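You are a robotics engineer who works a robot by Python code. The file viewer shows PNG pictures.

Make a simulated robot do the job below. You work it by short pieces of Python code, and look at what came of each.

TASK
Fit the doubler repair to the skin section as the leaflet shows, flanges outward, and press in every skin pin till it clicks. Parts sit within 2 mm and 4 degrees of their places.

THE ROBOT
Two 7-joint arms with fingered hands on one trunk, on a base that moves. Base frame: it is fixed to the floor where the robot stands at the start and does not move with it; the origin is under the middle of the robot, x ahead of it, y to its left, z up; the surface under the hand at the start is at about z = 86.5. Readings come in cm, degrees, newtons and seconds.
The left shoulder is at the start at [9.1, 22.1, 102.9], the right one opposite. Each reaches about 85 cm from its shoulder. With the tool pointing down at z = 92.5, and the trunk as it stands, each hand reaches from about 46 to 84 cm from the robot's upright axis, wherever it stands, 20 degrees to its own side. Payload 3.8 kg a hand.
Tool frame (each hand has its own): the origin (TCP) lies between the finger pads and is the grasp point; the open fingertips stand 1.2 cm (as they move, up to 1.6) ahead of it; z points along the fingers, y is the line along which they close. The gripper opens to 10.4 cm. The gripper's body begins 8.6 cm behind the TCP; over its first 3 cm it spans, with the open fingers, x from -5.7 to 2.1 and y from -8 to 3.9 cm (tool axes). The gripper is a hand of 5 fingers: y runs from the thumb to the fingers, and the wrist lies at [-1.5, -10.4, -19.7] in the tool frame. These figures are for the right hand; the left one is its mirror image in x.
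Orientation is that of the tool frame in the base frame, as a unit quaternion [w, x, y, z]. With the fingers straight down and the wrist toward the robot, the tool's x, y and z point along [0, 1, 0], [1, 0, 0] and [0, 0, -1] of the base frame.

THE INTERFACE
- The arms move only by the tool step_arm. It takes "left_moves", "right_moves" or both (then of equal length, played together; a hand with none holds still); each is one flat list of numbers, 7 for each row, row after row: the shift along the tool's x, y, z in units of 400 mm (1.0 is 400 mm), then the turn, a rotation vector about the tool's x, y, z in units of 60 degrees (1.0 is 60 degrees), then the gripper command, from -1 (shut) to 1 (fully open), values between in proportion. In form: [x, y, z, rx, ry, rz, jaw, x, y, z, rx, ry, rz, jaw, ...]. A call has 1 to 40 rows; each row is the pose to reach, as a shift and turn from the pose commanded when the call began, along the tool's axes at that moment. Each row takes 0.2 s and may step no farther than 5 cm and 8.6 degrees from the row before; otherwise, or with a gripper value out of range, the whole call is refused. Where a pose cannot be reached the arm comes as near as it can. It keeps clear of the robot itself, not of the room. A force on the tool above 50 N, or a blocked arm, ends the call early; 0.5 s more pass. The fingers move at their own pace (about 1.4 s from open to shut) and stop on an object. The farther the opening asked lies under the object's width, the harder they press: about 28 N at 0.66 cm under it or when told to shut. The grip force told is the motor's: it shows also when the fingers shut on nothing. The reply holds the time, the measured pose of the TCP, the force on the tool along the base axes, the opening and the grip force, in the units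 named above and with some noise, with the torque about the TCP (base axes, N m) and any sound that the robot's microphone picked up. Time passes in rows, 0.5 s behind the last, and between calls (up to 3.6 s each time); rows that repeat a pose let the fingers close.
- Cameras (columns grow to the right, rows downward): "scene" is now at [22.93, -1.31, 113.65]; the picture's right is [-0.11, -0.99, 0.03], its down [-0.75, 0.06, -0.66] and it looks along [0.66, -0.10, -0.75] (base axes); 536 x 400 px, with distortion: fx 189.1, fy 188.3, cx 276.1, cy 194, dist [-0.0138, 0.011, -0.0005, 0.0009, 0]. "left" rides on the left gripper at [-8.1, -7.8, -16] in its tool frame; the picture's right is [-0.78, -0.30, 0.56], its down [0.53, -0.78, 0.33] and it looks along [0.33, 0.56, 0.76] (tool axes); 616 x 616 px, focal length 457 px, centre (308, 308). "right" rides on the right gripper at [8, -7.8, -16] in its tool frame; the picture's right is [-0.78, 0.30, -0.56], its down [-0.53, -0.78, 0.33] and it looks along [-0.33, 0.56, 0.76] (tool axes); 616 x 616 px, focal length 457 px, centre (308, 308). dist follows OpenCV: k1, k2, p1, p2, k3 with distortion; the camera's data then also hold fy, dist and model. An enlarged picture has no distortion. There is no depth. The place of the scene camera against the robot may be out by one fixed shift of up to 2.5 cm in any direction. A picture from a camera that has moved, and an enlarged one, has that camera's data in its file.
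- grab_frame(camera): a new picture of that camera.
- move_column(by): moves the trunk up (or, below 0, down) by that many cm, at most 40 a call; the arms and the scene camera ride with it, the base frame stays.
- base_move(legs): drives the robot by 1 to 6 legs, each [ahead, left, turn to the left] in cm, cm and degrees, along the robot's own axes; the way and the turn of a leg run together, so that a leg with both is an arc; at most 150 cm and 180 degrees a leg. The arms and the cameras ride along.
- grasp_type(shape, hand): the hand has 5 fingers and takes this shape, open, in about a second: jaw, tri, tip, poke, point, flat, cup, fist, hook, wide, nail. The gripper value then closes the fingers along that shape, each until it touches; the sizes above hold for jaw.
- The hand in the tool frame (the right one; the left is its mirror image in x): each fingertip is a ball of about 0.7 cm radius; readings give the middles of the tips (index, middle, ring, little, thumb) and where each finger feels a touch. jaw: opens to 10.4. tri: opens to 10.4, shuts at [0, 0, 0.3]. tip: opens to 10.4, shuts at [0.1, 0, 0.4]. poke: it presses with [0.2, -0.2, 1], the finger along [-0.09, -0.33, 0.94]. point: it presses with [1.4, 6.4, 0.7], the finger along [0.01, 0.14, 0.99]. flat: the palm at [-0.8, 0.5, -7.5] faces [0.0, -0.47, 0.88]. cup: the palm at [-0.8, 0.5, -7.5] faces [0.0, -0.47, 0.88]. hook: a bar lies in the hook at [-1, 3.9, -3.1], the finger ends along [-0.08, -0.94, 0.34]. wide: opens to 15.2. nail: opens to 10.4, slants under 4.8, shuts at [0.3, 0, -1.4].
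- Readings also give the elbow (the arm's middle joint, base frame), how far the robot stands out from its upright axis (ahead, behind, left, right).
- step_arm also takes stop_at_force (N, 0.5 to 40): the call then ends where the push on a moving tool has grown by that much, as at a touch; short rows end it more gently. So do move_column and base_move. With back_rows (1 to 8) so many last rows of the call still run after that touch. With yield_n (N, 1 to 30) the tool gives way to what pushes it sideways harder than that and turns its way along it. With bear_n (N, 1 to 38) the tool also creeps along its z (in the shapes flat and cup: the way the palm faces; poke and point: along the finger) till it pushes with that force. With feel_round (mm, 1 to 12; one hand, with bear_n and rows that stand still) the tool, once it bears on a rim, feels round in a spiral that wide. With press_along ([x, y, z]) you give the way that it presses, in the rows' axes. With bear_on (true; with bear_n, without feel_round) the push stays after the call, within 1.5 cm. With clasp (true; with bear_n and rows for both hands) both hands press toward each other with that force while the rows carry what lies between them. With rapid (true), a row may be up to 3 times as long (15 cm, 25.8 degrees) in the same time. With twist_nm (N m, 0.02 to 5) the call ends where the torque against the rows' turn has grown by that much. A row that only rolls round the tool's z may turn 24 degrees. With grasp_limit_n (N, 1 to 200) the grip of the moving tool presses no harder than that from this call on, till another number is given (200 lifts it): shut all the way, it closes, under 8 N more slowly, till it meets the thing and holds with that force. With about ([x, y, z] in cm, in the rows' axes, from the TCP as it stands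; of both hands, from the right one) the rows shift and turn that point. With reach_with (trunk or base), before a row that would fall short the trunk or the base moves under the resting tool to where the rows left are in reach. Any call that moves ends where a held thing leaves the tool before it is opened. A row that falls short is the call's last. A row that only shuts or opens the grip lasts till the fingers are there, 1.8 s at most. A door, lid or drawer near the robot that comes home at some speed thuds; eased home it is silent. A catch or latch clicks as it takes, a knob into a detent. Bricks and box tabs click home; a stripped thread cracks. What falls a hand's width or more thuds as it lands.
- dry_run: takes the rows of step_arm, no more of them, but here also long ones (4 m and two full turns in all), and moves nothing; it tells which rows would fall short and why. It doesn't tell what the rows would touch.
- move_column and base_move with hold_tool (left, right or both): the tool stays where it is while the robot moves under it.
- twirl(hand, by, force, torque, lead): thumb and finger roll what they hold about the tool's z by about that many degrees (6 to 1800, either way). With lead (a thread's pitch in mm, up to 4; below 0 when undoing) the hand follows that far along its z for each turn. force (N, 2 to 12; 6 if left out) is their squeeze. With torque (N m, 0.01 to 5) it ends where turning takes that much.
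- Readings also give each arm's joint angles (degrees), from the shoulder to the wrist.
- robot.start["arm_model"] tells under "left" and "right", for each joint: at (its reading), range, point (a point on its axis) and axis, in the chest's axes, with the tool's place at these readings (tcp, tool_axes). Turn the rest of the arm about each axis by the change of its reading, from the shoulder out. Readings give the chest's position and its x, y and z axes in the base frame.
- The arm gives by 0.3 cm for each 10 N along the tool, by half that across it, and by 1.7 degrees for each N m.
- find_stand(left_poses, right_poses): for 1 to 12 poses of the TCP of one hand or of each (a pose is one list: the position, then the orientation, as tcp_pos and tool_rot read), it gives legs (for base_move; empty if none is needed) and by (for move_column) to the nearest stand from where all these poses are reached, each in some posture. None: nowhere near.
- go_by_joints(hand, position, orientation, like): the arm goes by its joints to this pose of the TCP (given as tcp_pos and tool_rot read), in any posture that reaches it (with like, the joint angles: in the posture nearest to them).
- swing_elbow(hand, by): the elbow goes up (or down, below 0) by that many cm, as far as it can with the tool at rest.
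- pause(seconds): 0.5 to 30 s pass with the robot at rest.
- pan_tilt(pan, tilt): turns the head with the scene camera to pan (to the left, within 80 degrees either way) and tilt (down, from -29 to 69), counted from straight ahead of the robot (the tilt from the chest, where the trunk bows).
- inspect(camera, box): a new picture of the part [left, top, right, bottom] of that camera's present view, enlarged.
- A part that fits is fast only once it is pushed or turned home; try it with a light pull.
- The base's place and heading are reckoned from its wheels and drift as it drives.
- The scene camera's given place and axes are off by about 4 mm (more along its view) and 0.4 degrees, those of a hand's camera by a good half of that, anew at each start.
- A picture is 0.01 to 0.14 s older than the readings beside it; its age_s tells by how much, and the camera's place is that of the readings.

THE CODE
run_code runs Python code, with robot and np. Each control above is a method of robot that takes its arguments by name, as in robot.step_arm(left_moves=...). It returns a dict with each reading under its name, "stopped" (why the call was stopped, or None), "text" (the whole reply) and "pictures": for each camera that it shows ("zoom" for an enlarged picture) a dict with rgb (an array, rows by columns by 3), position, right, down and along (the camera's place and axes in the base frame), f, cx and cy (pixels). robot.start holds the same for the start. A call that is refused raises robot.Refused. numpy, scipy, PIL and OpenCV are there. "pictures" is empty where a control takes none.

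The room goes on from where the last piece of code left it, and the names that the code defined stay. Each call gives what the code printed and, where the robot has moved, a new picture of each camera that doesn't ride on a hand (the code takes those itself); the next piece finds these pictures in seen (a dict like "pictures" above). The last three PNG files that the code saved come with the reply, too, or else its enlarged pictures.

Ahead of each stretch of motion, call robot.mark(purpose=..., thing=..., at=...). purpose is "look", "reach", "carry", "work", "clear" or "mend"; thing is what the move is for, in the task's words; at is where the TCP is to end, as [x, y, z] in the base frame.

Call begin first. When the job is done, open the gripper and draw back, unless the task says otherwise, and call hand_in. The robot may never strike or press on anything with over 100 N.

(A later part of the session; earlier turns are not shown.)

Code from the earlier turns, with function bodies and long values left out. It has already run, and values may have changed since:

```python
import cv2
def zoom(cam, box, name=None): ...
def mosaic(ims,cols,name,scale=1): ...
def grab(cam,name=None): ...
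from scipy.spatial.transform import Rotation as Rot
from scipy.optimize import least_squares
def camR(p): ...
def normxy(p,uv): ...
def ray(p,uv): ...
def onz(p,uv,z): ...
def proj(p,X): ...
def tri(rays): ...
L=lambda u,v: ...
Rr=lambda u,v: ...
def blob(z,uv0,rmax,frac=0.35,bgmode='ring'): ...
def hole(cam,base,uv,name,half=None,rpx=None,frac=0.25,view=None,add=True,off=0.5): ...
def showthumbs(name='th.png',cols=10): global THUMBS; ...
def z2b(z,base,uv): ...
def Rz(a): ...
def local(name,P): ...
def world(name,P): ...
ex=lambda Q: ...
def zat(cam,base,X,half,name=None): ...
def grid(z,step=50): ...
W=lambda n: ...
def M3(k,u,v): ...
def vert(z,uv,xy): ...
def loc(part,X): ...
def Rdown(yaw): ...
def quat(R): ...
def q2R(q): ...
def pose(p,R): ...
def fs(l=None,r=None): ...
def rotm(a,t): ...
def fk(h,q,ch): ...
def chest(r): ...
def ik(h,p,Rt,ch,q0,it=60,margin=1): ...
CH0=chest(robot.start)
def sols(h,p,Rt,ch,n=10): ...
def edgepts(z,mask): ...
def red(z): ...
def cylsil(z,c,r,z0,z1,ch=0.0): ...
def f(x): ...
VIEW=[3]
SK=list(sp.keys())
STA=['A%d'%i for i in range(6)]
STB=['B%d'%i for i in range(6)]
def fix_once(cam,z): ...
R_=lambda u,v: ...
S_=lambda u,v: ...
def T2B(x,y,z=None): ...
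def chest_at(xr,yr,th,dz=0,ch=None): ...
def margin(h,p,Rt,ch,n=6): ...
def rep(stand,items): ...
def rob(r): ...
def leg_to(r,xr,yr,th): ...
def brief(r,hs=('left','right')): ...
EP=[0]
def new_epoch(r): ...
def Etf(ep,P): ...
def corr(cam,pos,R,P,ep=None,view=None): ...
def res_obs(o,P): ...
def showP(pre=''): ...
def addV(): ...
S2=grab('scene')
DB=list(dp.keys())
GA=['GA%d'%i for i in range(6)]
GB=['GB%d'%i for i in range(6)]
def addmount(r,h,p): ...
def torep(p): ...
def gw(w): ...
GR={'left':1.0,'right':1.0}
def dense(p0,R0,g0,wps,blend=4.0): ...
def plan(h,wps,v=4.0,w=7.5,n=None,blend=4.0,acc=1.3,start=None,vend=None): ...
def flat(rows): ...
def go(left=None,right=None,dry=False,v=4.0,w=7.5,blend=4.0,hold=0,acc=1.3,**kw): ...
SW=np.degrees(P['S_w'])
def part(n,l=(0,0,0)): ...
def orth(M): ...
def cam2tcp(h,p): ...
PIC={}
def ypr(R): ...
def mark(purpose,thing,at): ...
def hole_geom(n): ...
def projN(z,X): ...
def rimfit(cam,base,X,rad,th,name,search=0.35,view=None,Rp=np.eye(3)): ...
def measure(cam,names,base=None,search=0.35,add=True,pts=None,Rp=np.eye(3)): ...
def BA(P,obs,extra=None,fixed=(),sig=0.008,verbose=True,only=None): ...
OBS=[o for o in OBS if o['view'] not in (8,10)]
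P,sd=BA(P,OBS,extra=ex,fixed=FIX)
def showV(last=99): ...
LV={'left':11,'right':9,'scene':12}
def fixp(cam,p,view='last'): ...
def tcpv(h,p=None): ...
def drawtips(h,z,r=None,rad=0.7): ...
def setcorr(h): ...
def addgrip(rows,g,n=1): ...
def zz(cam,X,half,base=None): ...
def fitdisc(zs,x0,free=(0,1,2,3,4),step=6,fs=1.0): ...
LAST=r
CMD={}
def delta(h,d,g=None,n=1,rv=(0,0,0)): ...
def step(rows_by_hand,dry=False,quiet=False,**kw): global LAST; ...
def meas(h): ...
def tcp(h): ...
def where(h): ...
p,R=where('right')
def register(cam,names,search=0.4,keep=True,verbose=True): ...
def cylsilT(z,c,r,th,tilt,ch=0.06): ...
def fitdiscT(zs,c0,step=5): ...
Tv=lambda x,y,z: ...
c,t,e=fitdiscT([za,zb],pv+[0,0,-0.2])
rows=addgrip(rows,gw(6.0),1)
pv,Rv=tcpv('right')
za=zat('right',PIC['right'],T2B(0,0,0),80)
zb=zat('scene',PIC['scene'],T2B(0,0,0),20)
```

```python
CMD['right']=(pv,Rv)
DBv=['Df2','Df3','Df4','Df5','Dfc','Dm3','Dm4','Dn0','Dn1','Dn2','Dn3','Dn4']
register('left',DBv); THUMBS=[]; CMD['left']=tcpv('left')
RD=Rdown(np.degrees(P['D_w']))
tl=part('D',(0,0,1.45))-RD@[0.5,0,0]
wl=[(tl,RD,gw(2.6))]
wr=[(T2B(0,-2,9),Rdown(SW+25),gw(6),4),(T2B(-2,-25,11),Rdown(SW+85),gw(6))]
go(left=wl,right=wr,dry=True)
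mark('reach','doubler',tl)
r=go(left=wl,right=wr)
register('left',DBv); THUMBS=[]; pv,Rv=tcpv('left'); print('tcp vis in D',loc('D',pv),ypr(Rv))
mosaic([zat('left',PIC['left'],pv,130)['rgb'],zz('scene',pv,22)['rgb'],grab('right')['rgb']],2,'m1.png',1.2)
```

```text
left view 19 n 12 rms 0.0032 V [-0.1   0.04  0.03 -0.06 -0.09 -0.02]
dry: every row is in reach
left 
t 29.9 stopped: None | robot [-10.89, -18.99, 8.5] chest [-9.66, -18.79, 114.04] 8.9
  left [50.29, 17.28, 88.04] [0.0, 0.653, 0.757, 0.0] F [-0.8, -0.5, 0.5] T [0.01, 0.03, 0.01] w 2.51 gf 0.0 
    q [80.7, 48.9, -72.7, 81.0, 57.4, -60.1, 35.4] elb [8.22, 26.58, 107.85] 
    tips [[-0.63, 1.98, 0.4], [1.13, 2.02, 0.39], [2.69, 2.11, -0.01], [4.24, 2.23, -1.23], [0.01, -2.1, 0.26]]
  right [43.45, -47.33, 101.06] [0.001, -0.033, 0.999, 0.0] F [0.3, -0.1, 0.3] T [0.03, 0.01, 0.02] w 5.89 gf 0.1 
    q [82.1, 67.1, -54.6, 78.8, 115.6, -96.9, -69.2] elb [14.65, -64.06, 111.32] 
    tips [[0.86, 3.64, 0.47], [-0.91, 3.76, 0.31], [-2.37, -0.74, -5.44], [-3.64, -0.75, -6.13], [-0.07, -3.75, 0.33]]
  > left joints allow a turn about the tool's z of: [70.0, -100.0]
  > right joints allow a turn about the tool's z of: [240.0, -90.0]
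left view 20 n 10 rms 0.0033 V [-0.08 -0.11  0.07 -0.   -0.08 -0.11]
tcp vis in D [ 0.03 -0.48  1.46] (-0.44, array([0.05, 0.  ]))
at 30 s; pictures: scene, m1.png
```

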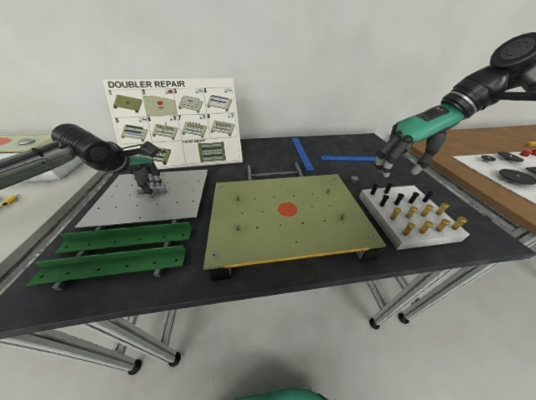

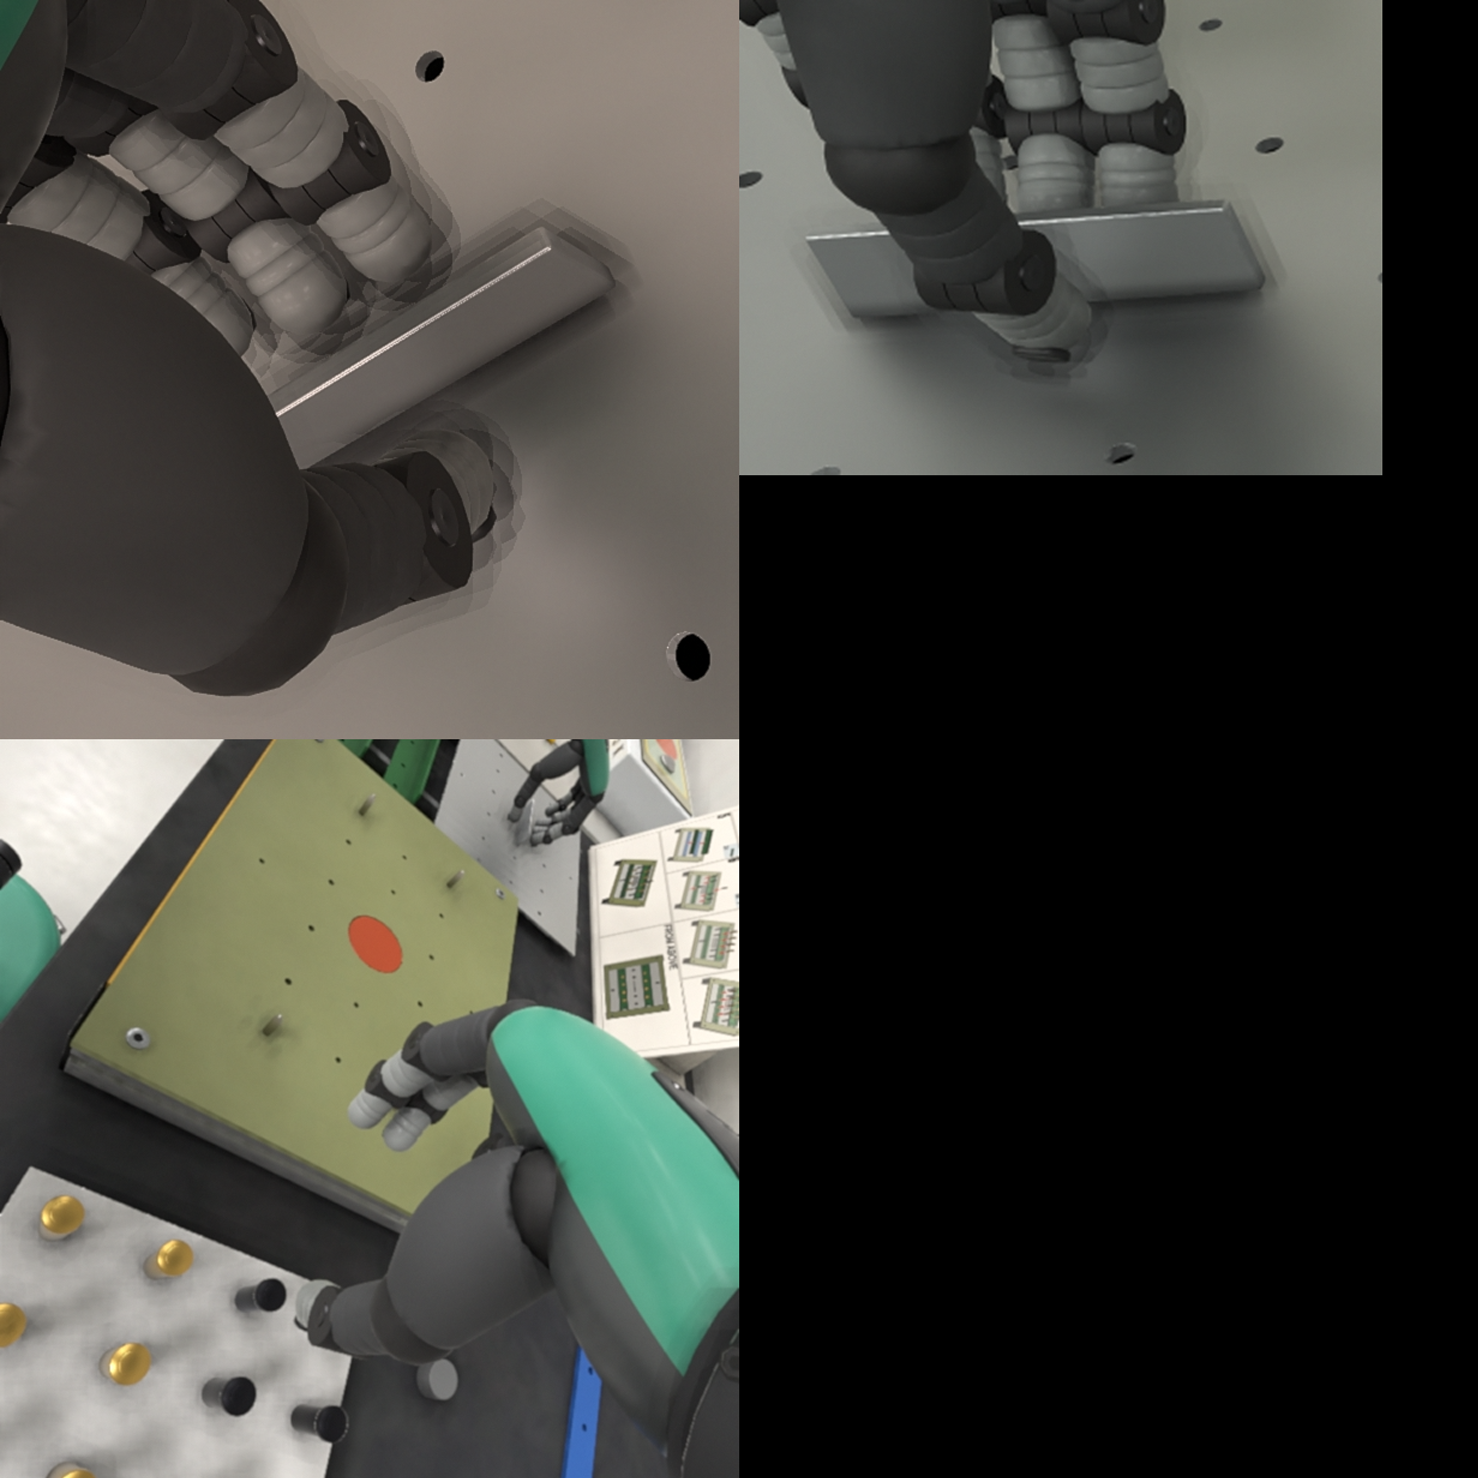

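```python
CMD['left']=(pv,Rv)
def lpos(n): return local(n,P)[1]
def fitpart(names,cams,pose0,search=0.5,prior=(1.0,5.0),verbose=True,lp=None,prior_roll=None):
    """6-dof pose of a moved part from hole rims; cams must be registered (PIC, LV)"""
    lp=lp or lpos; p0,R0=pose0; obs=[]
    for cam in cams:
        base=PIC[cam]
        for n in names:
            o=rimfit(cam,base,p0+R0@lp(n),*hole_geom(n),n,search,LV[cam],R0)
            if o and o['ok'] and o['q']>2.3:
                o['cp'],o['cR']=corr(cam,o['pos'],o['R'],P,None,LV[cam]); obs.append(o)
    def unpack(x): return p0+x[:3],R0@Rot.from_rotvec(np.radians(x[3:])).as_matrix()
    def rs(x,obs):
        p,R=unpack(x); out=[]
        for o in obs:
            c=o['cR'].T@(p+R@lp(o['name'])-o['cp']); out.append(c[:2]-o['n']*c[2])
        return np.array(out).reshape(-1,2)
    pw=np.array([prior[0]]*3+[prior[1],prior_roll or prior[1],prior[1]])
    x=np.zeros(6)
    for it in range(6):
        if not obs: print('no holes found'); return pose0,[]
        for fs_ in (30,3): s=least_squares(lambda x:np.r_[rs(x,obs).ravel()/0.006,x/pw],x,loss='cauchy',f_scale=fs_); x=s.x
        e=np.linalg.norm(rs(x,obs),axis=1)
        if e.max()<0.04: break
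        obs=[o for o,v in zip(obs,e) if v<max(0.04,e.max()*0.7)]
    sdv=np.sqrt(np.diag(np.linalg.pinv(s.jac.T@s.jac)))
    p,R=unpack(x)
    if verbose: print('part n',{c:[o['name'] for o in obs if o['cam']==c] if len(names)<8 else sum(o['cam']==c for o in obs) for c in cams},'rms %.4f'%np.sqrt((e**2).mean()),'sd',sdv,'\n   at T',loc('S',p),'rot(T)',rotT(R))
    return (p,R),obs
def rotT(R):
    Rt=Rz(-P['S_w'])@R; return np.degrees([np.arcsin(Rt[2,1]),np.arcsin(-Rt[2,0]),np.arctan2(-Rt[0,1],Rt[1,1])]).round(2)  # left end up, far edge down, yaw
def ppose(n): return part(n),Rz(P[n+'_w'])
def rel(a,b): return a[1].T@(b[0]-a[0]),a[1].T@b[1]
def comp(a,b): return a[0]+a[1]@b[0],a[1]@b[1]
def inv(a): return -a[1].T@a[0],a[1].T
HOLD=rel(CMD['left'],ppose('D'))
mark('reach','doubler',pv)
r=step({'left':addgrip(delta('left',[0,0,0]),-1,2)[1:]},grasp_limit_n=200)
mark('carry','doubler',T2B(0,0,2))
p,R=CMD['left']; r=go(left=[(p+[0,0,2.0],R,-1)],v=1.5,hold=2)
register('scene',SK+GA+GB); register('right',SK); THUMBS=[]
PIC['left']=grab('left'); LV['left']=None
Dp,ob=fitpart(DB,['scene','right'],comp(CMD['left'],HOLD),search=0.8)
showthumbs(cols=12)
mosaic([zat('left',PIC['left'],CMD['left'][0],130)['rgb'],zz('scene',CMD['left'][0],70)['rgb'],zz('right',CMD['left'][0],60)['rgb']],2,'m1.png',1.2)
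```

```text
t 31.6 stopped: None | robot [-10.88, -18.99, 8.5] chest [-9.65, -18.79, 114.04] 8.9
  left [50.31, 17.28, 88.03] [-0.001, 0.654, 0.756, 0.001] F [0.6, 0.0, 0.5] T [0.1, -0.02, -0.16] w 0.0 gf 28.0 
    q [80.7, 48.9, -72.7, 81.0, 57.4, -60.0, 35.2] elb [8.22, 26.58, 107.85] 
    tips [[-0.63, 0.41, 0.42], [1.11, 0.47, 0.26], [2.76, 0.5, 0.01], [4.27, 0.2, -1.17], [0.04, -0.89, 0.18]]
  > left_mean force: [0.87, 0.21, 0.12]
  > left_touch: [[-0.73, 0.05, 0.41], [1.06, 0.02, 0.3], [2.69, 0.0, -0.07], [4.25, -0.06, -0.81], [0.02, -0.44, 0.24]]
  > right_mean force: [0.16, 0.17, -0.1]
  > left joints allow a turn about the tool's z of: [70.0, -100.0]
t 33.6 stopped: None | robot [-10.88, -18.99, 8.5] chest [-9.72, -18.79, 114.09] 8.9
  left [50.42, 17.33, 90.15] [-0.001, 0.653, 0.758, -0.001] F [0.5, 0.6, -6.1] T [-0.01, -0.05, 0.0] w 0.0 gf 28.3 
    q [82.2, 49.3, -71.6, 81.8, 58.4, -62.4, 34.8] elb [7.94, 26.84, 108.36] 
    tips [[-0.59, 0.57, 0.53], [1.1, 0.4, 0.23], [2.77, 0.21, -0.04], [4.21, 0.09, -1.31], [-0.11, -0.75, 0.22]]
  > left_mean force: [0.08, -0.23, -5.46]
  > left_touch: [[-0.73, 0.18, 0.42], [1.0, -0.01, 0.31], [2.58, -0.25, -0.12], -, [-0.13, -0.32, 0.18]]
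  > right_mean force: [-0.11, 0.25, -0.16]
  > left joints allow a turn about the tool's z of: [70.0, -100.0]
scene view 21 n 26 rms 0.0019 V [-0.02 -0.01  0.   -0.   -0.01  0.  ]
right view 22 n 13 rms 0.0011 V [ 0.29 -0.12 -0.05 -0.03 -0.01  0.05]
part n {'scene': 5, 'right': 6} rms 0.0108 sd [0.   0.   0.   0.04 0.03 0.04] 
   at T [14.75 38.37 -1.33] rot(T) [0.21 6.95 9.26]
at 34 s; pictures: scene, th.png, m1.png
```

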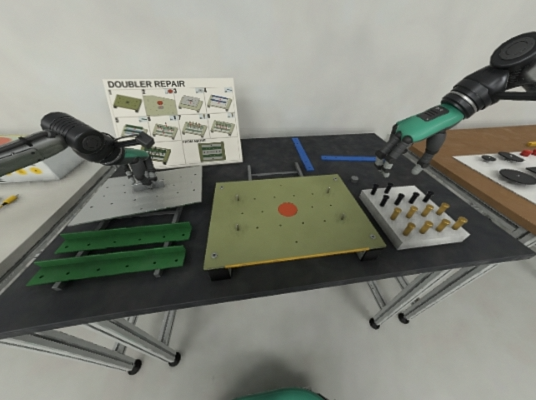

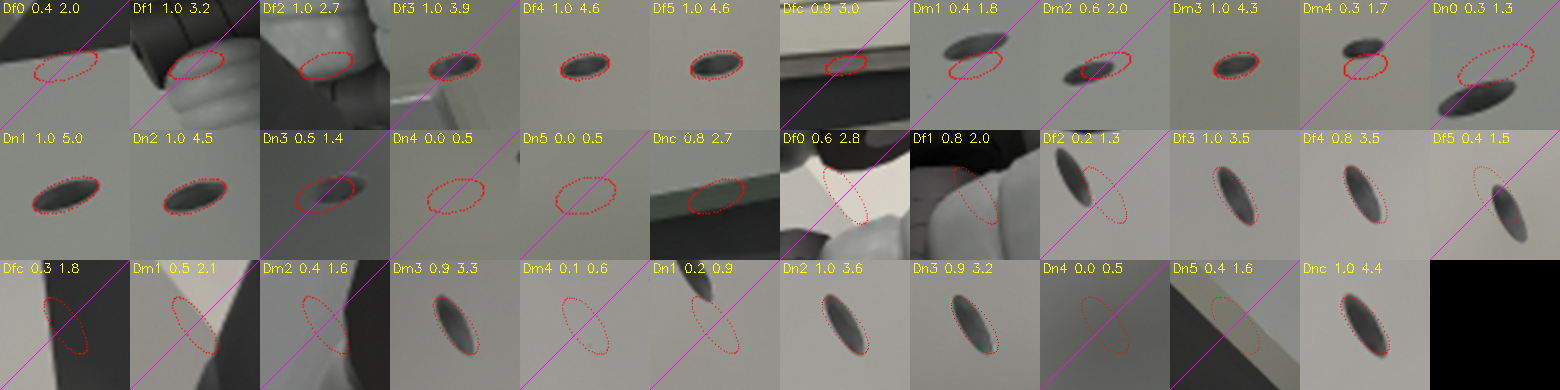

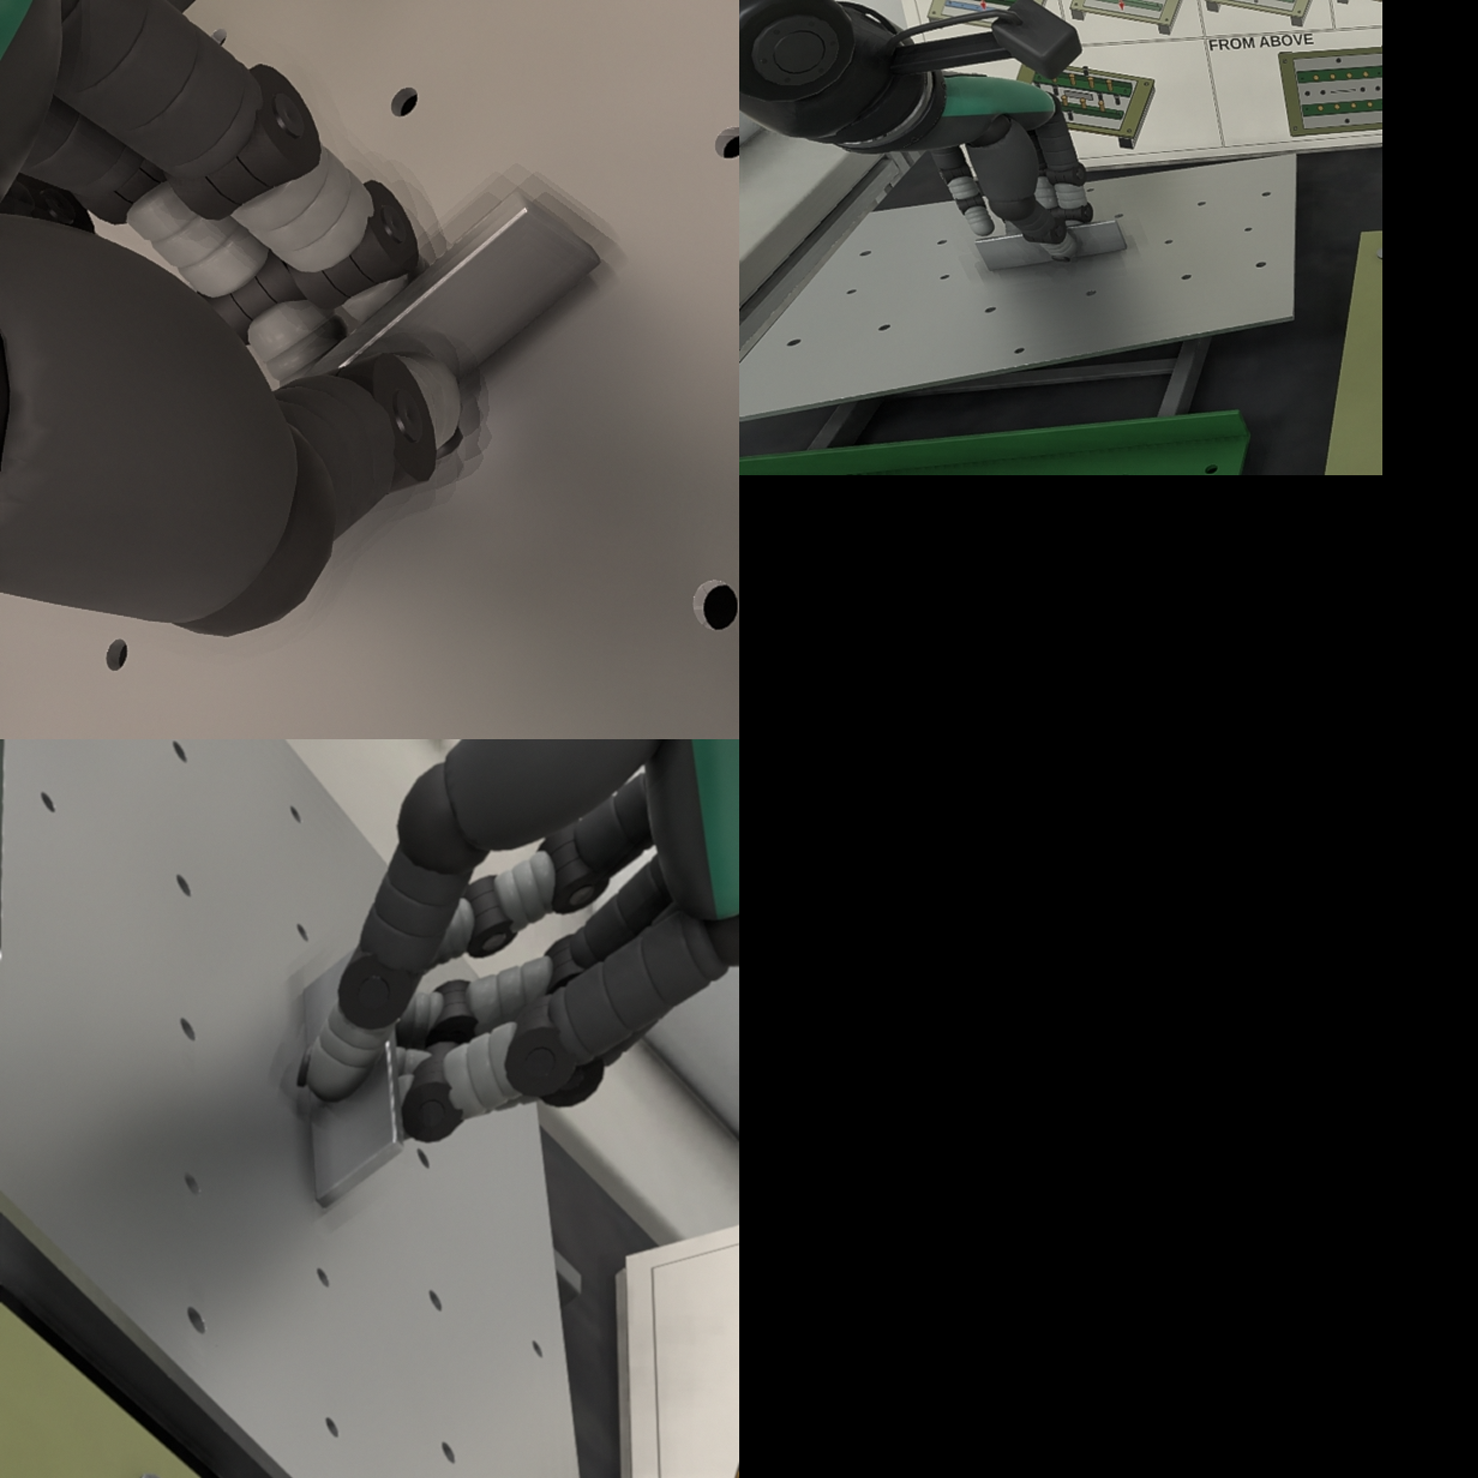

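```python
THUMBS=[]
Dp,ob=fitpart(DB,['scene','right'],Dp,search=0.3); THUMBS=[]
HOLD=rel(CMD['left'],Dp); print('hold',HOLD[0])
RS=Rz(P['S_w'])
def handfor(pp,hold): return comp(pp,inv(hold))
def wpf(x,y,z,g,b=4.0,R=None,hold=None):
    p,Rh=handfor((T2B(x,y,z),RS if R is None else R),hold or HOLD); return (p,Rh,g,b)
wl=[wpf(13.5,38,5.0,-1,3.0),wpf(0,0,5.0,-1,2.0),wpf(0,0,3.0,-1)]
go(left=wl,dry=True)
mark('carry','doubler',wl[-1][0])
r=go(left=wl,v=3.2,acc=0.7,hold=2)
register('scene',GA+GB+STA+STB); register('right',SK); THUMBS=[]
Dp,ob=fitpart(DB,['scene','right'],comp(CMD['left'],HOLD),search=0.6)
showthumbs(cols=12)
mosaic([grab('left')['rgb'],zz('scene',CMD['left'][0],100)['rgb'],PIC['right']['rgb']],2,'m1.png',1.2)
```

```text
part n {'scene': 16, 'right': 14} rms 0.0041 sd [0.   0.   0.   0.01 0.01 0.01] 
   at T [14.75 38.37 -1.33] rot(T) [0.21 6.93 9.25]
hold [ 0.49 -0.28  1.49]
dry: every row is in reach
left 
t 38.2 stopped: None | robot [-10.88, -18.99, 8.5] chest [-9.58, -18.77, 113.96] 8.9
  left [41.47, -23.11, 94.46] [0.037, 0.711, 0.701, 0.046] F [0.2, 0.0, -5.4] T [-0.03, -0.01, 0.0] w 0.0 gf 27.7 
    q [88.4, 9.0, -81.0, 97.4, 37.8, -88.3, 74.7] elb [19.44, 9.68, 108.74] 
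    tips [[-0.52, 0.52, 0.49], [1.12, 0.35, 0.38], [2.71, 0.29, 0.02], [4.21, 0.09, -1.31], [-0.11, -0.75, 0.22]]
  > left_mean force: [-0.26, -0.31, -5.86]
  > left_touch: [[-0.62, 0.23, 0.45], [1.12, -0.14, 0.35], [2.59, -0.24, -0.07], -, [0.03, -0.31, 0.27]]
  > right_mean force: [-0.16, -0.11, -0.35]
  > left joints allow a turn about the tool's z of: [150.0, -80.0]
scene view 23 n 13 rms 0.0027 V [-0.02 -0.01  0.02 -0.01 -0.01  0.  ]
right view 24 n 0 rms None V [0. 0. 0. 0. 0. 0.]
part n {'scene': 13, 'right': 0} rms 0.0022 sd [0.01 0.   0.01 0.02 0.03 0.02] 
   at T [-0.06 -0.13  3.07] rot(T) [-0.63  1.65 -0.89]
at 38 s; pictures: scene, th.png, m1.png
```

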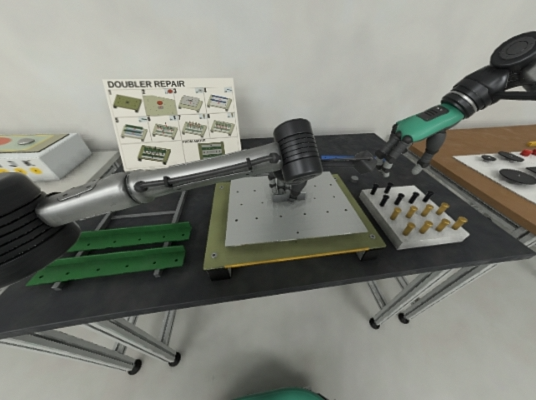

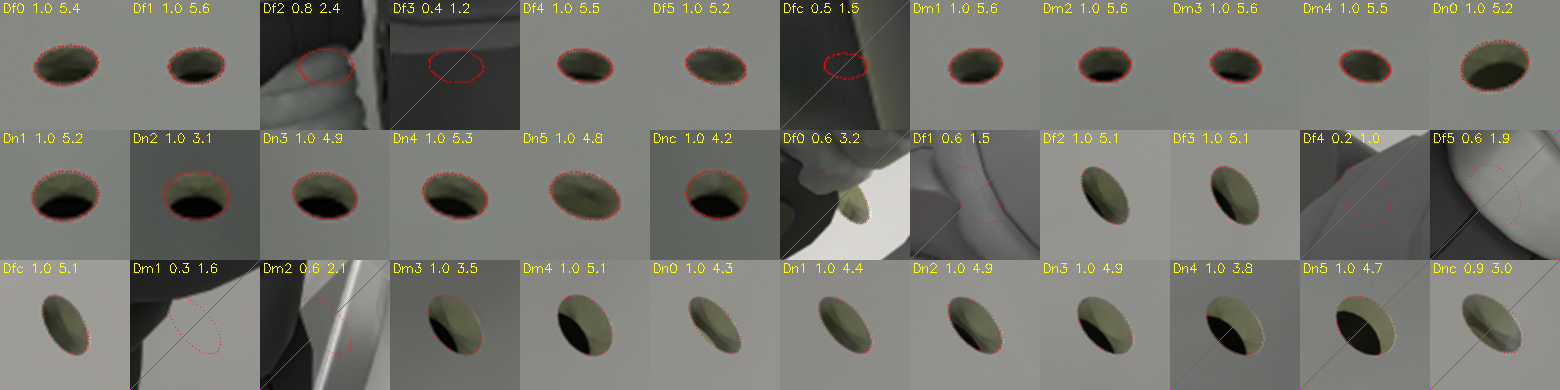

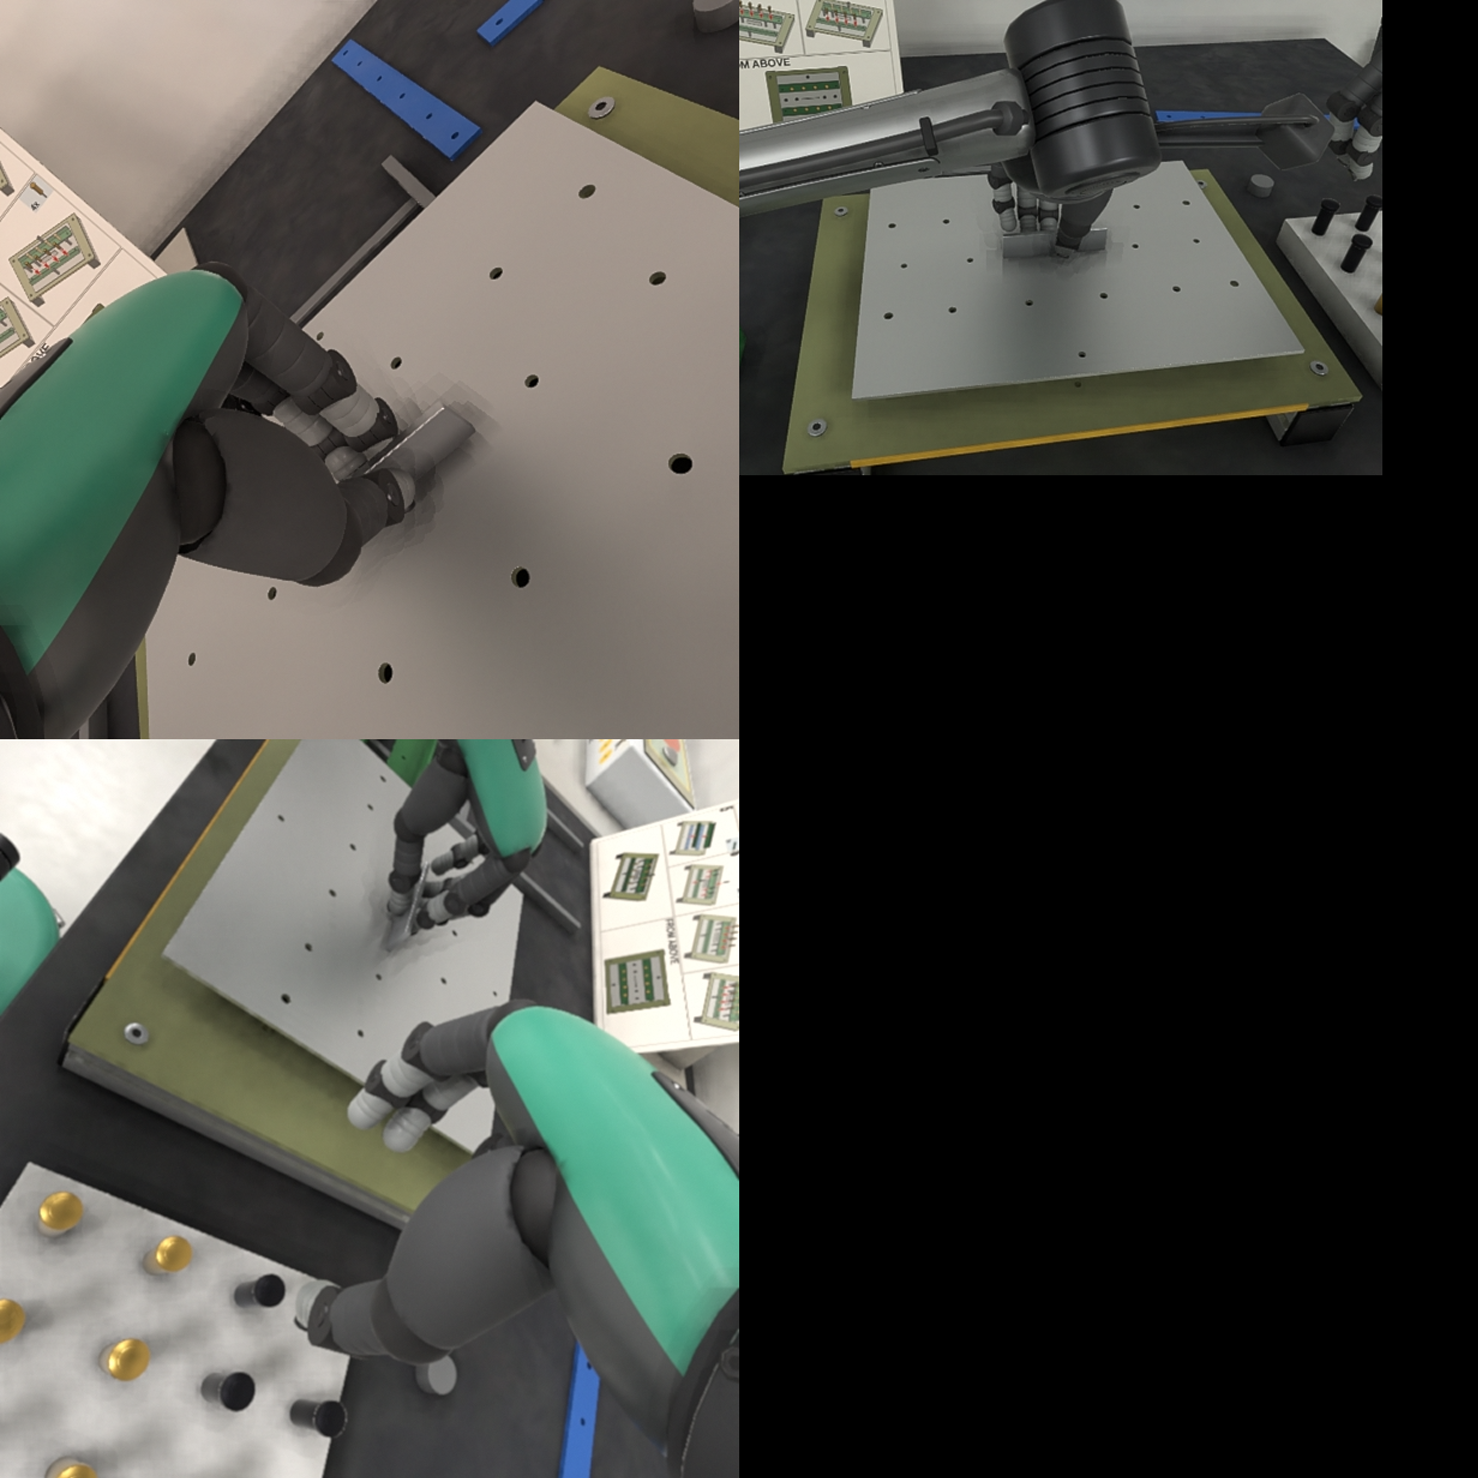

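```python
HOLD=rel(CMD['left'],Dp)
r=go(left=[wpf(0,0,2.45,-1)],v=1.0,w=1.5,hold=2,quiet=True); print(r['stopped'],r['left_mean force'])
register('scene',GA+GB+STA+STB+['nc']); THUMBS=[]
Dp,ob=fitpart(DB,['scene'],comp(CMD['left'],HOLD),search=0.35); THUMBS=[]
def endoff(pp,names):
    for n in names: print('  ',n,(loc('S',pp[0]+pp[1]@lpos(n))-lpos(n)).round(2),end='')
    print()
endoff(Dp,['Df0','Df5','Dn0','Dn5'])
mosaic([zz('scene',Dp[0]+Dp[1]@lpos(n),10)['rgb'] for n in ['Df0','Df5','Dn0','Dn5']],2,'m1.png',0.8)
```

```text
None [-0.11, -0.11, -5.24]
scene view 25 n 17 rms 0.0079 V [-0.01  0.    0.01 -0.01 -0.   -0.  ]
part n {'scene': 15} rms 0.0024 sd [0.01 0.   0.01 0.02 0.03 0.02] 
   at T [-0.01 -0.02  2.42] rot(T) [ 0.03  0.72 -0.36]
   Df0 [ 0.07 -0.05  2.37]   Df5 [-0.09 -0.05  2.35]   Dn0 [0.07 0.01 2.49]   Dn5 [-0.09  0.01  2.48]
at 40 s; pictures: scene, m1.png
```

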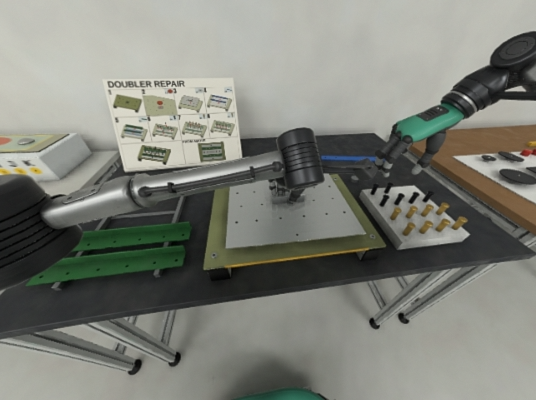

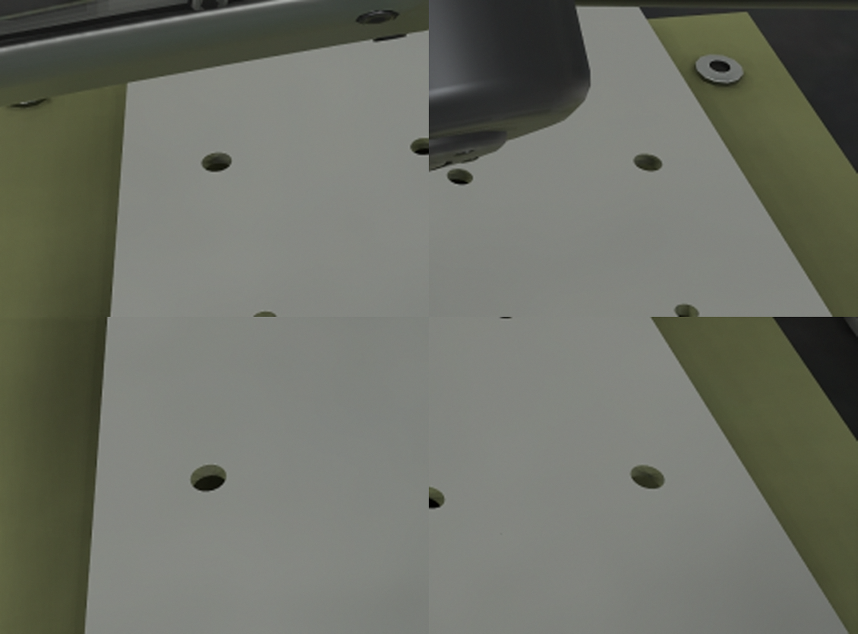

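```python
HOLD=rel(CMD['left'],Dp)
def RT(roll=0,pitch=0,yaw=0): return RS@Rot.from_euler('xyz',[roll,pitch,yaw],degrees=True).as_matrix()
Rt=RT(0,-0.3,0.15)
wl=[wpf(0,0,2.25,-1,0,R=Rt),wpf(0,0,0.2,-1,R=Rt)]
mark('carry','doubler',wl[-1][0])
r=go(left=wl,v=0.35,w=0.8,hold=1,stop_at_force=9)
register('scene',GA+GB+STA+STB); THUMBS=[]
Dp,ob=fitpart(DB,['scene'],comp(CMD['left'],HOLD),search=0.45); THUMBS=[]
endoff(Dp,['Df0','Df5','Dn0','Dn5'])
mosaic([zz('scene',Dp[0]+Dp[1]@lpos(n),10)['rgb'] for n in ['Df0','Df5','Dn0','Dn5']],2,'m1.png',0.8)
```

```text
t 41.7 stopped: None | robot [-10.88, -18.99, 8.5] chest [-9.59, -18.77, 113.97] 8.9
  left [41.42, -22.89, 91.79] [0.045, 0.701, 0.708, 0.067] F [-0.8, 0.6, -3.3] T [0.03, 0.01, -0.02] w 0.0 gf 27.6 
    q [86.1, 8.9, -84.3, 97.9, 32.3, -87.7, 78.0] elb [19.1, 9.46, 107.39] 
    tips [[-0.59, 0.49, 0.43], [1.12, 0.35, 0.38], [2.71, 0.29, 0.02], [4.21, 0.09, -1.31], [-0.11, -0.75, 0.22]]
  > left_touch: [[-0.54, 0.15, 0.35], [1.16, -0.12, 0.33], [2.58, -0.15, -0.12], -, [-0.06, -0.25, 0.34]]
  > left joints allow a turn about the tool's z of: [150.0, -80.0]
scene view 26 n 17 rms 0.006 V [-0.02 -0.   -0.   -0.   -0.01  0.  ]
part n {'scene': 13} rms 0.0033 sd [0.01 0.   0.01 0.02 0.03 0.02] 
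   at T [-0.02 -0.01  0.3 ] rot(T) [-0.   -0.   -0.03]
   Df0 [-0.01 -0.02  0.3 ]   Df5 [-0.02 -0.02  0.3 ]   Dn0 [-0.01 -0.01  0.3 ]   Dn5 [-0.02 -0.01  0.3 ]
at 42 s; pictures: scene, m1.png
```

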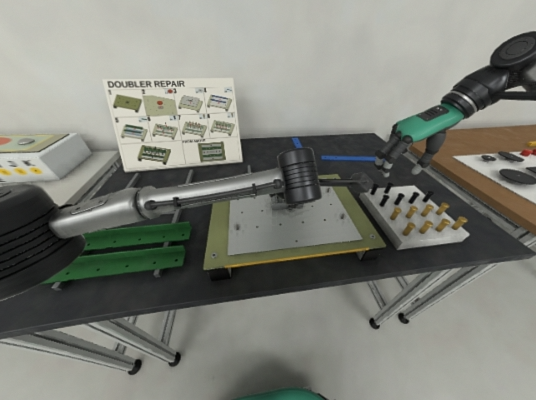

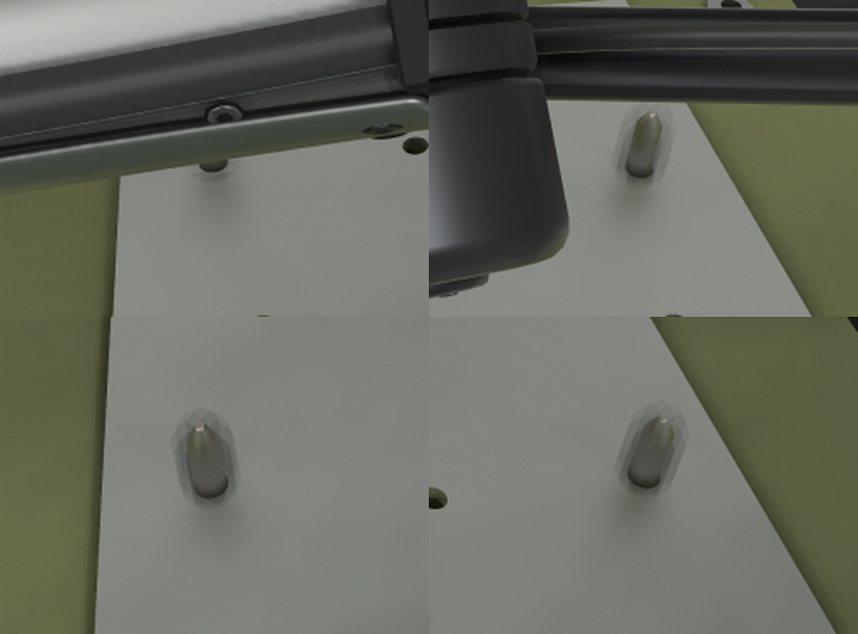

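```python
P['D_old']=0; del P['D_old']
OBS=[o for o in OBS if o['name'][0]!='D']
P.update(D_x=Dp[0][0],D_y=Dp[0][1],D_z=Dp[0][2],D_w=P['S_w']+np.radians(rotT(Dp[1])[2]))
x,y,h_=rob(LAST); Rh=Rz(np.radians(h_)); c=chest(LAST)
CH9=(Rh.T@(c[0]-[x,y,0])+[0.19,0.05,0],Rh.T@c[1]); print(CH9)
print('robot T',loc('S',[x,y,0]),'A',loc('S',part('A')),np.degrees(P['A_w']-P['S_w']),'B',loc('S',part('B')),np.degrees(P['B_w']-P['S_w']))
def rep(stand,items,CH):
    ch=chest_at(*stand,ch=CH); print('stand',stand)
    for nm,h,p,y in items: print('  ',nm,h,y,margin(h,T2B(*p),Rdown(SW+y),ch,n=5))
A_=(37.6,-13.8,-5.2);B_=(29.8,-34.6,-5.2)
for CH,nm in ((CH0,'low'),(CH9,'high')):
  print(nm)
  for st in [(-38,-8,30),(-37.5,-10,45)]:
    rep(st,[('A','right',A_,89.4),('B','right',B_,-9.2),('far','right',(5,0,2),180),('near','right',(-5,0,2),180),('far','right',(5,0,2),0)],CH)
  for st in [(-38,-22,-24)]:
    rep(st,[('A','left',A_,-90.6),('B','right',B_,-9.2),('B','left',B_,-9.2),('far','left',(5,0,2),-180),('near','left',(-5,0,2),-180),('far','right',(5,0,2),0),('near','right',(-5,0,2),0)],CH)
```

```text
(array([  1.5 ,   0.08, 113.97]), array([[ 0.99,  0.  ,  0.16],
       [-0.  ,  1.  , -0.  ],
       [-0.16,  0.  ,  0.99]]))
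robot T [-51.16  11.27 -89.92] A [ 37.58 -13.74  -4.6 ] -90.58770998975291 B [ 29.76 -34.59  -4.6 ] -9.195317227085129
low
stand (-38, -8, 30)
   A right 89.4 (25, [92, 57, -60, 53, 107, -84, -66], [54.0, -55.0, 100.0])
   B right -9.2 (25, [86, 108, -71, 111, 67, -61, 51], [40.0, -73.0, 106.0])
   far right 180 (15, [118, 51, -89, 104, 136, -100, -91], [55.0, -51.0, 107.0])
   near right 180 (15, [96, 48, -63, 122, 131, -98, -68], [55.0, -50.0, 100.0])
   far right 0 (1, [115, 51, -79, 141, 73, -114, 111], [55.0, -51.0, 107.0])
stand (-37.5, -10, 45)
   A right 89.4 (25, [90, 86, -69, 68, 121, -77, -66], [55.0, -57.0, 103.0])
   B right -9.2 (15, [117, 131, -92, 116, 63, -70, 42], [38.0, -71.0, 100.0])
   far right 180 (25, [-6, 122, 26, 115, -27, 86, 76], [54.0, -51.0, 117.0])
   near right 180 (8, [97, 70, -63, 132, 135, -93, -67], [58.0, -49.0, 102.0])
   far right 0 None
stand (-38, -22, -24)
   A left -90.6 (25, [94, 45, -53, 42, 98, -90, -72], [48.0, -18.0, 100.0])
   B right -9.2 (8, [102, -11, -78, 48, 52, -69, 45], [39.0, -73.0, 101.0])
   B left -9.2 (25, [103, 39, -83, 90, 53, -80, 67], [50.0, -22.0, 102.0])
   far left -180 (15, [24, 131, -15, 117, 147, -100, -146], [28.0, -9.0, 122.0])
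   near left -180 (1, [74, 116, -44, 138, 141, -112, -122], [21.0, -3.0, 110.0])
   far right 0 None
   near right 0 None
high
stand (-38, -8, 30)
   A right 89.4 (15, [86, 40, -72, 20, 115, -79, -86], [52.0, -48.0, 109.0])
   B right -9.2 (25, [79, 97, -86, 102, 56, -50, 61], [41.0, -73.0, 114.0])
   far right 180 (25, [108, 46, -104, 96, 132, -90, -104], [52.0, -51.0, 116.0])
   near right 180 (25, [122, 45, -118, 116, 139, -73, -97], [51.0, -51.0, 121.0])
   far right 0 (1, [81, 50, -77, 136, 46, -111, 105], [52.0, -54.0, 108.0])
stand (-37.5, -10, 45)
   A right 89.4 (25, [84, 75, -87, 54, 131, -66, -78], [55.0, -55.0, 111.0])
   B right -9.2 (25, [93, 121, -102, 110, 54, -50, 60], [41.0, -73.0, 114.0])
   far right 180 (25, [124, 65, -122, 109, 134, -84, -101], [55.0, -51.0, 118.0])
   near right 180 (15, [89, 69, -83, 127, 122, -83, -80], [56.0, -52.0, 112.0])
   far right 0 None
stand (-38, -22, -24)
   A left -90.6 None
   B right -9.2 None
   B left -9.2 (25, [87, 32, -87, 76, 47, -67, 67], [46.0, -24.0, 108.0])
   far left -180 (25, [-7, 120, -4, 112, 136, -90, -143], [31.0, -7.0, 126.0])
   near left -180 (8, [35, 112, -37, 134, 127, -93, -129], [24.0, -3.0, 123.0])
   far right 0 None
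   near right 0 None
at 42 s; pictures: none, as the robot has not moved
```

```python
s2=fixp('scene',S2,5)
for uv in [(175,362),(135,372),(375,326),(403,321)]: print('foot',loc('S',onz(s2,uv,0)))
p,R=CMD['left']
wl=[(p+[0,0,6],R,gw(3.0),3),(T2B(-7,33,12),Rdown(SW),gw(3.5))]
mark('clear','doubler',wl[-1][0])
GR['left']=gw(2.6)
rows=np.vstack([np.r_[0,0,0,0,0,0,gw(2.6)],plan('left',wl)])
step({'left':rows},dry=True)
r=step({'left':rows})
register('scene',DB+GA+GB+STA+STB); THUMBS=[]
print(leg_to(LAST,-37.8,-9,38))
```

```text
foot [-10.88  53.03 -89.92]
foot [-11.64  70.63 -89.92]
foot [-11.04 -53.13 -89.92]
foot [-11.02 -70.36 -89.92]
dry: every row is in reach
left 
t 46.7 stopped: None | robot [-10.89, -18.99, 8.5] chest [-9.7, -18.85, 114.12] 8.9
  left [29.43, 8.98, 102.04] [-0.002, 0.65, 0.76, 0.0] F [-0.1, 0.0, 0.5] T [0.05, -0.01, -0.01] w 3.18 gf 0.0 
    q [83.7, 73.1, -57.1, 134.6, 67.9, -87.3, 58.0] elb [-2.47, 32.3, 112.3] 
    tips [[-0.56, 2.44, 0.38], [1.18, 2.39, 0.36], [2.65, 2.45, 0.0], [4.19, 2.62, -1.17], [-0.04, -2.55, 0.25]]
  > left joints allow a turn about the tool's z of: [220.0, -130.0]
scene view 27 n 39 rms 0.003 V [-0.02 -0.01  0.   -0.   -0.01 -0.  ]
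[6.2, -23.9, 38.3]
at 47 s; pictures: scene, 977_zoom.png, 978_zoom.png, 979_zoom.png
```

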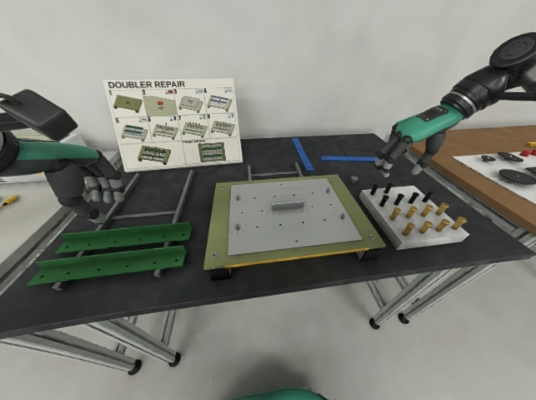

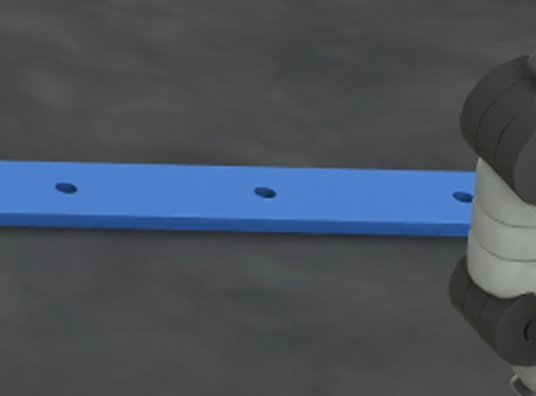

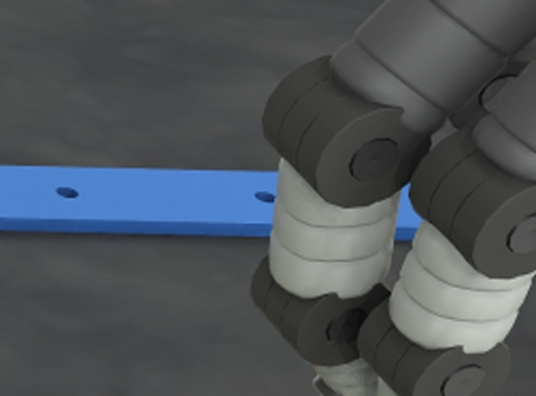

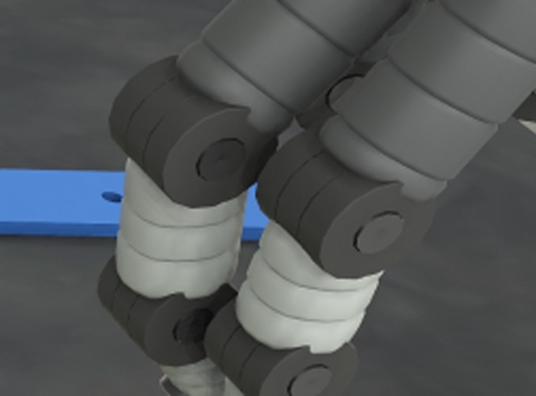

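```python
def drive(xr,yr,th,**kw):
    global LAST
    lg=leg_to(LAST,xr,yr,th); r=robot.base_move(legs=[lg],**kw); LAST=r; new_epoch(r); brief(r,[]); 
    for h in ('left','right'): CMD[h]=meas(h); LV[h]=None
    LV['scene']=None
    return r
def relocalize(names,search=0.7):
    base=grab('scene'); PIC['scene']=base; LV['scene']=None; k=EP[0]
    for sr in (search,0.3):
        ob=[o for o in measure('scene',names,base,search=sr,add=False) if o['q']>2.3]
        for it in range(3):
            Q,_=BA(P,ob,only=['E%d%s'%(k,c) for c in 'xyw'],verbose=False); P.update(Q)
            rr=np.array([np.linalg.norm(res_obs(o,P)) for o in ob]); ob=[o for o,x in zip(ob,rr) if x<max(0.08,rr.max()*0.7)]
    print('reloc n',len(ob),'rms',np.sqrt((rr**2).mean()).round(4),[round(P['E%d%s'%(k,c)],2) for c in 'xyw'])
    for h in ('left','right'): CMD[h]=meas(h)
def leg_to(r,xr,yr,th):
    x,y,h=rob(r); tgt=torep(T2B(xr,yr))[:2]; dth=np.radians(np.degrees(P['S_w'])-P['E%dw'%EP[0]]+th-h)
    d=Rz(-np.radians(h))[:2,:2]@(tgt-[x,y])
    if abs(dth)>1e-4:
        V=np.array([[np.sin(dth),-(1-np.cos(dth))],[1-np.cos(dth),np.sin(dth)]])/dth; d=np.linalg.solve(V,d)
    return [float(round(d[0],1)),float(round(d[1],1)),float(round(np.degrees(dth),1))]
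mark('reach','blue strip',part('A',(0,0,1)))
r=drive(-37.8,-9,38)
r=robot.pan_tilt(pan=-36,tilt=32); LAST=r
r=robot.grasp_type(shape='nail',hand='right'); LAST=r; GR['right']=1.0; brief(r)
relocalize(DB+STA+STB); THUMBS=[]
print(loc('S',CMD['right'][0]),ypr(CMD['right'][1]))
mosaic([grab('left')['rgb'],grab('right')['rgb']],2,'m1.png',1.0)
```

```text
t 49.3 stopped: None | robot [5.44, -37.48, 47.0] chest [6.72, -36.48, 114.17] 8.9
t 51.5 stopped: None | robot [5.42, -37.47, 47.0] chest [6.57, -36.35, 114.1] 8.9
  left [20.0, 9.61, 102.06] [-0.002, 0.365, 0.931, 0.0] F [0.0, -0.4, 0.7] T [0.0, 0.0, 0.02] w 3.18 gf 0.0 
    q [83.7, 73.1, -57.1, 134.7, 67.8, -87.3, 58.2] elb [-19.27, 8.04, 112.31] 
    tips [[-0.56, 2.44, 0.38], [1.18, 2.39, 0.36], [2.65, 2.45, 0.0], [4.19, 2.62, -1.17], [-0.04, -2.55, 0.25]]
  right [65.93, -25.75, 101.09] [0.0, -0.359, 0.933, -0.002] F [0.4, -0.4, -0.5] T [-0.04, -0.03, -0.01] w 9.04 gf 0.1 
    q [82.1, 67.1, -54.6, 78.9, 115.5, -96.8, -69.0] elb [53.47, -56.67, 111.23] 
    tips [[0.03, 5.82, 0.28], [-0.97, -0.39, -4.2], [-2.37, -0.74, -5.44], [-3.64, -0.75, -6.13], [-0.02, -5.73, 0.24]]
reloc n 3 rms 0.1224 [np.float64(1.01), np.float64(0.0), np.float64(-0.16)]
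[24.65 -7.41 11.08] (123.28, array([-0.04,  0.01]))
at 52 s; pictures: scene, m1.png
```

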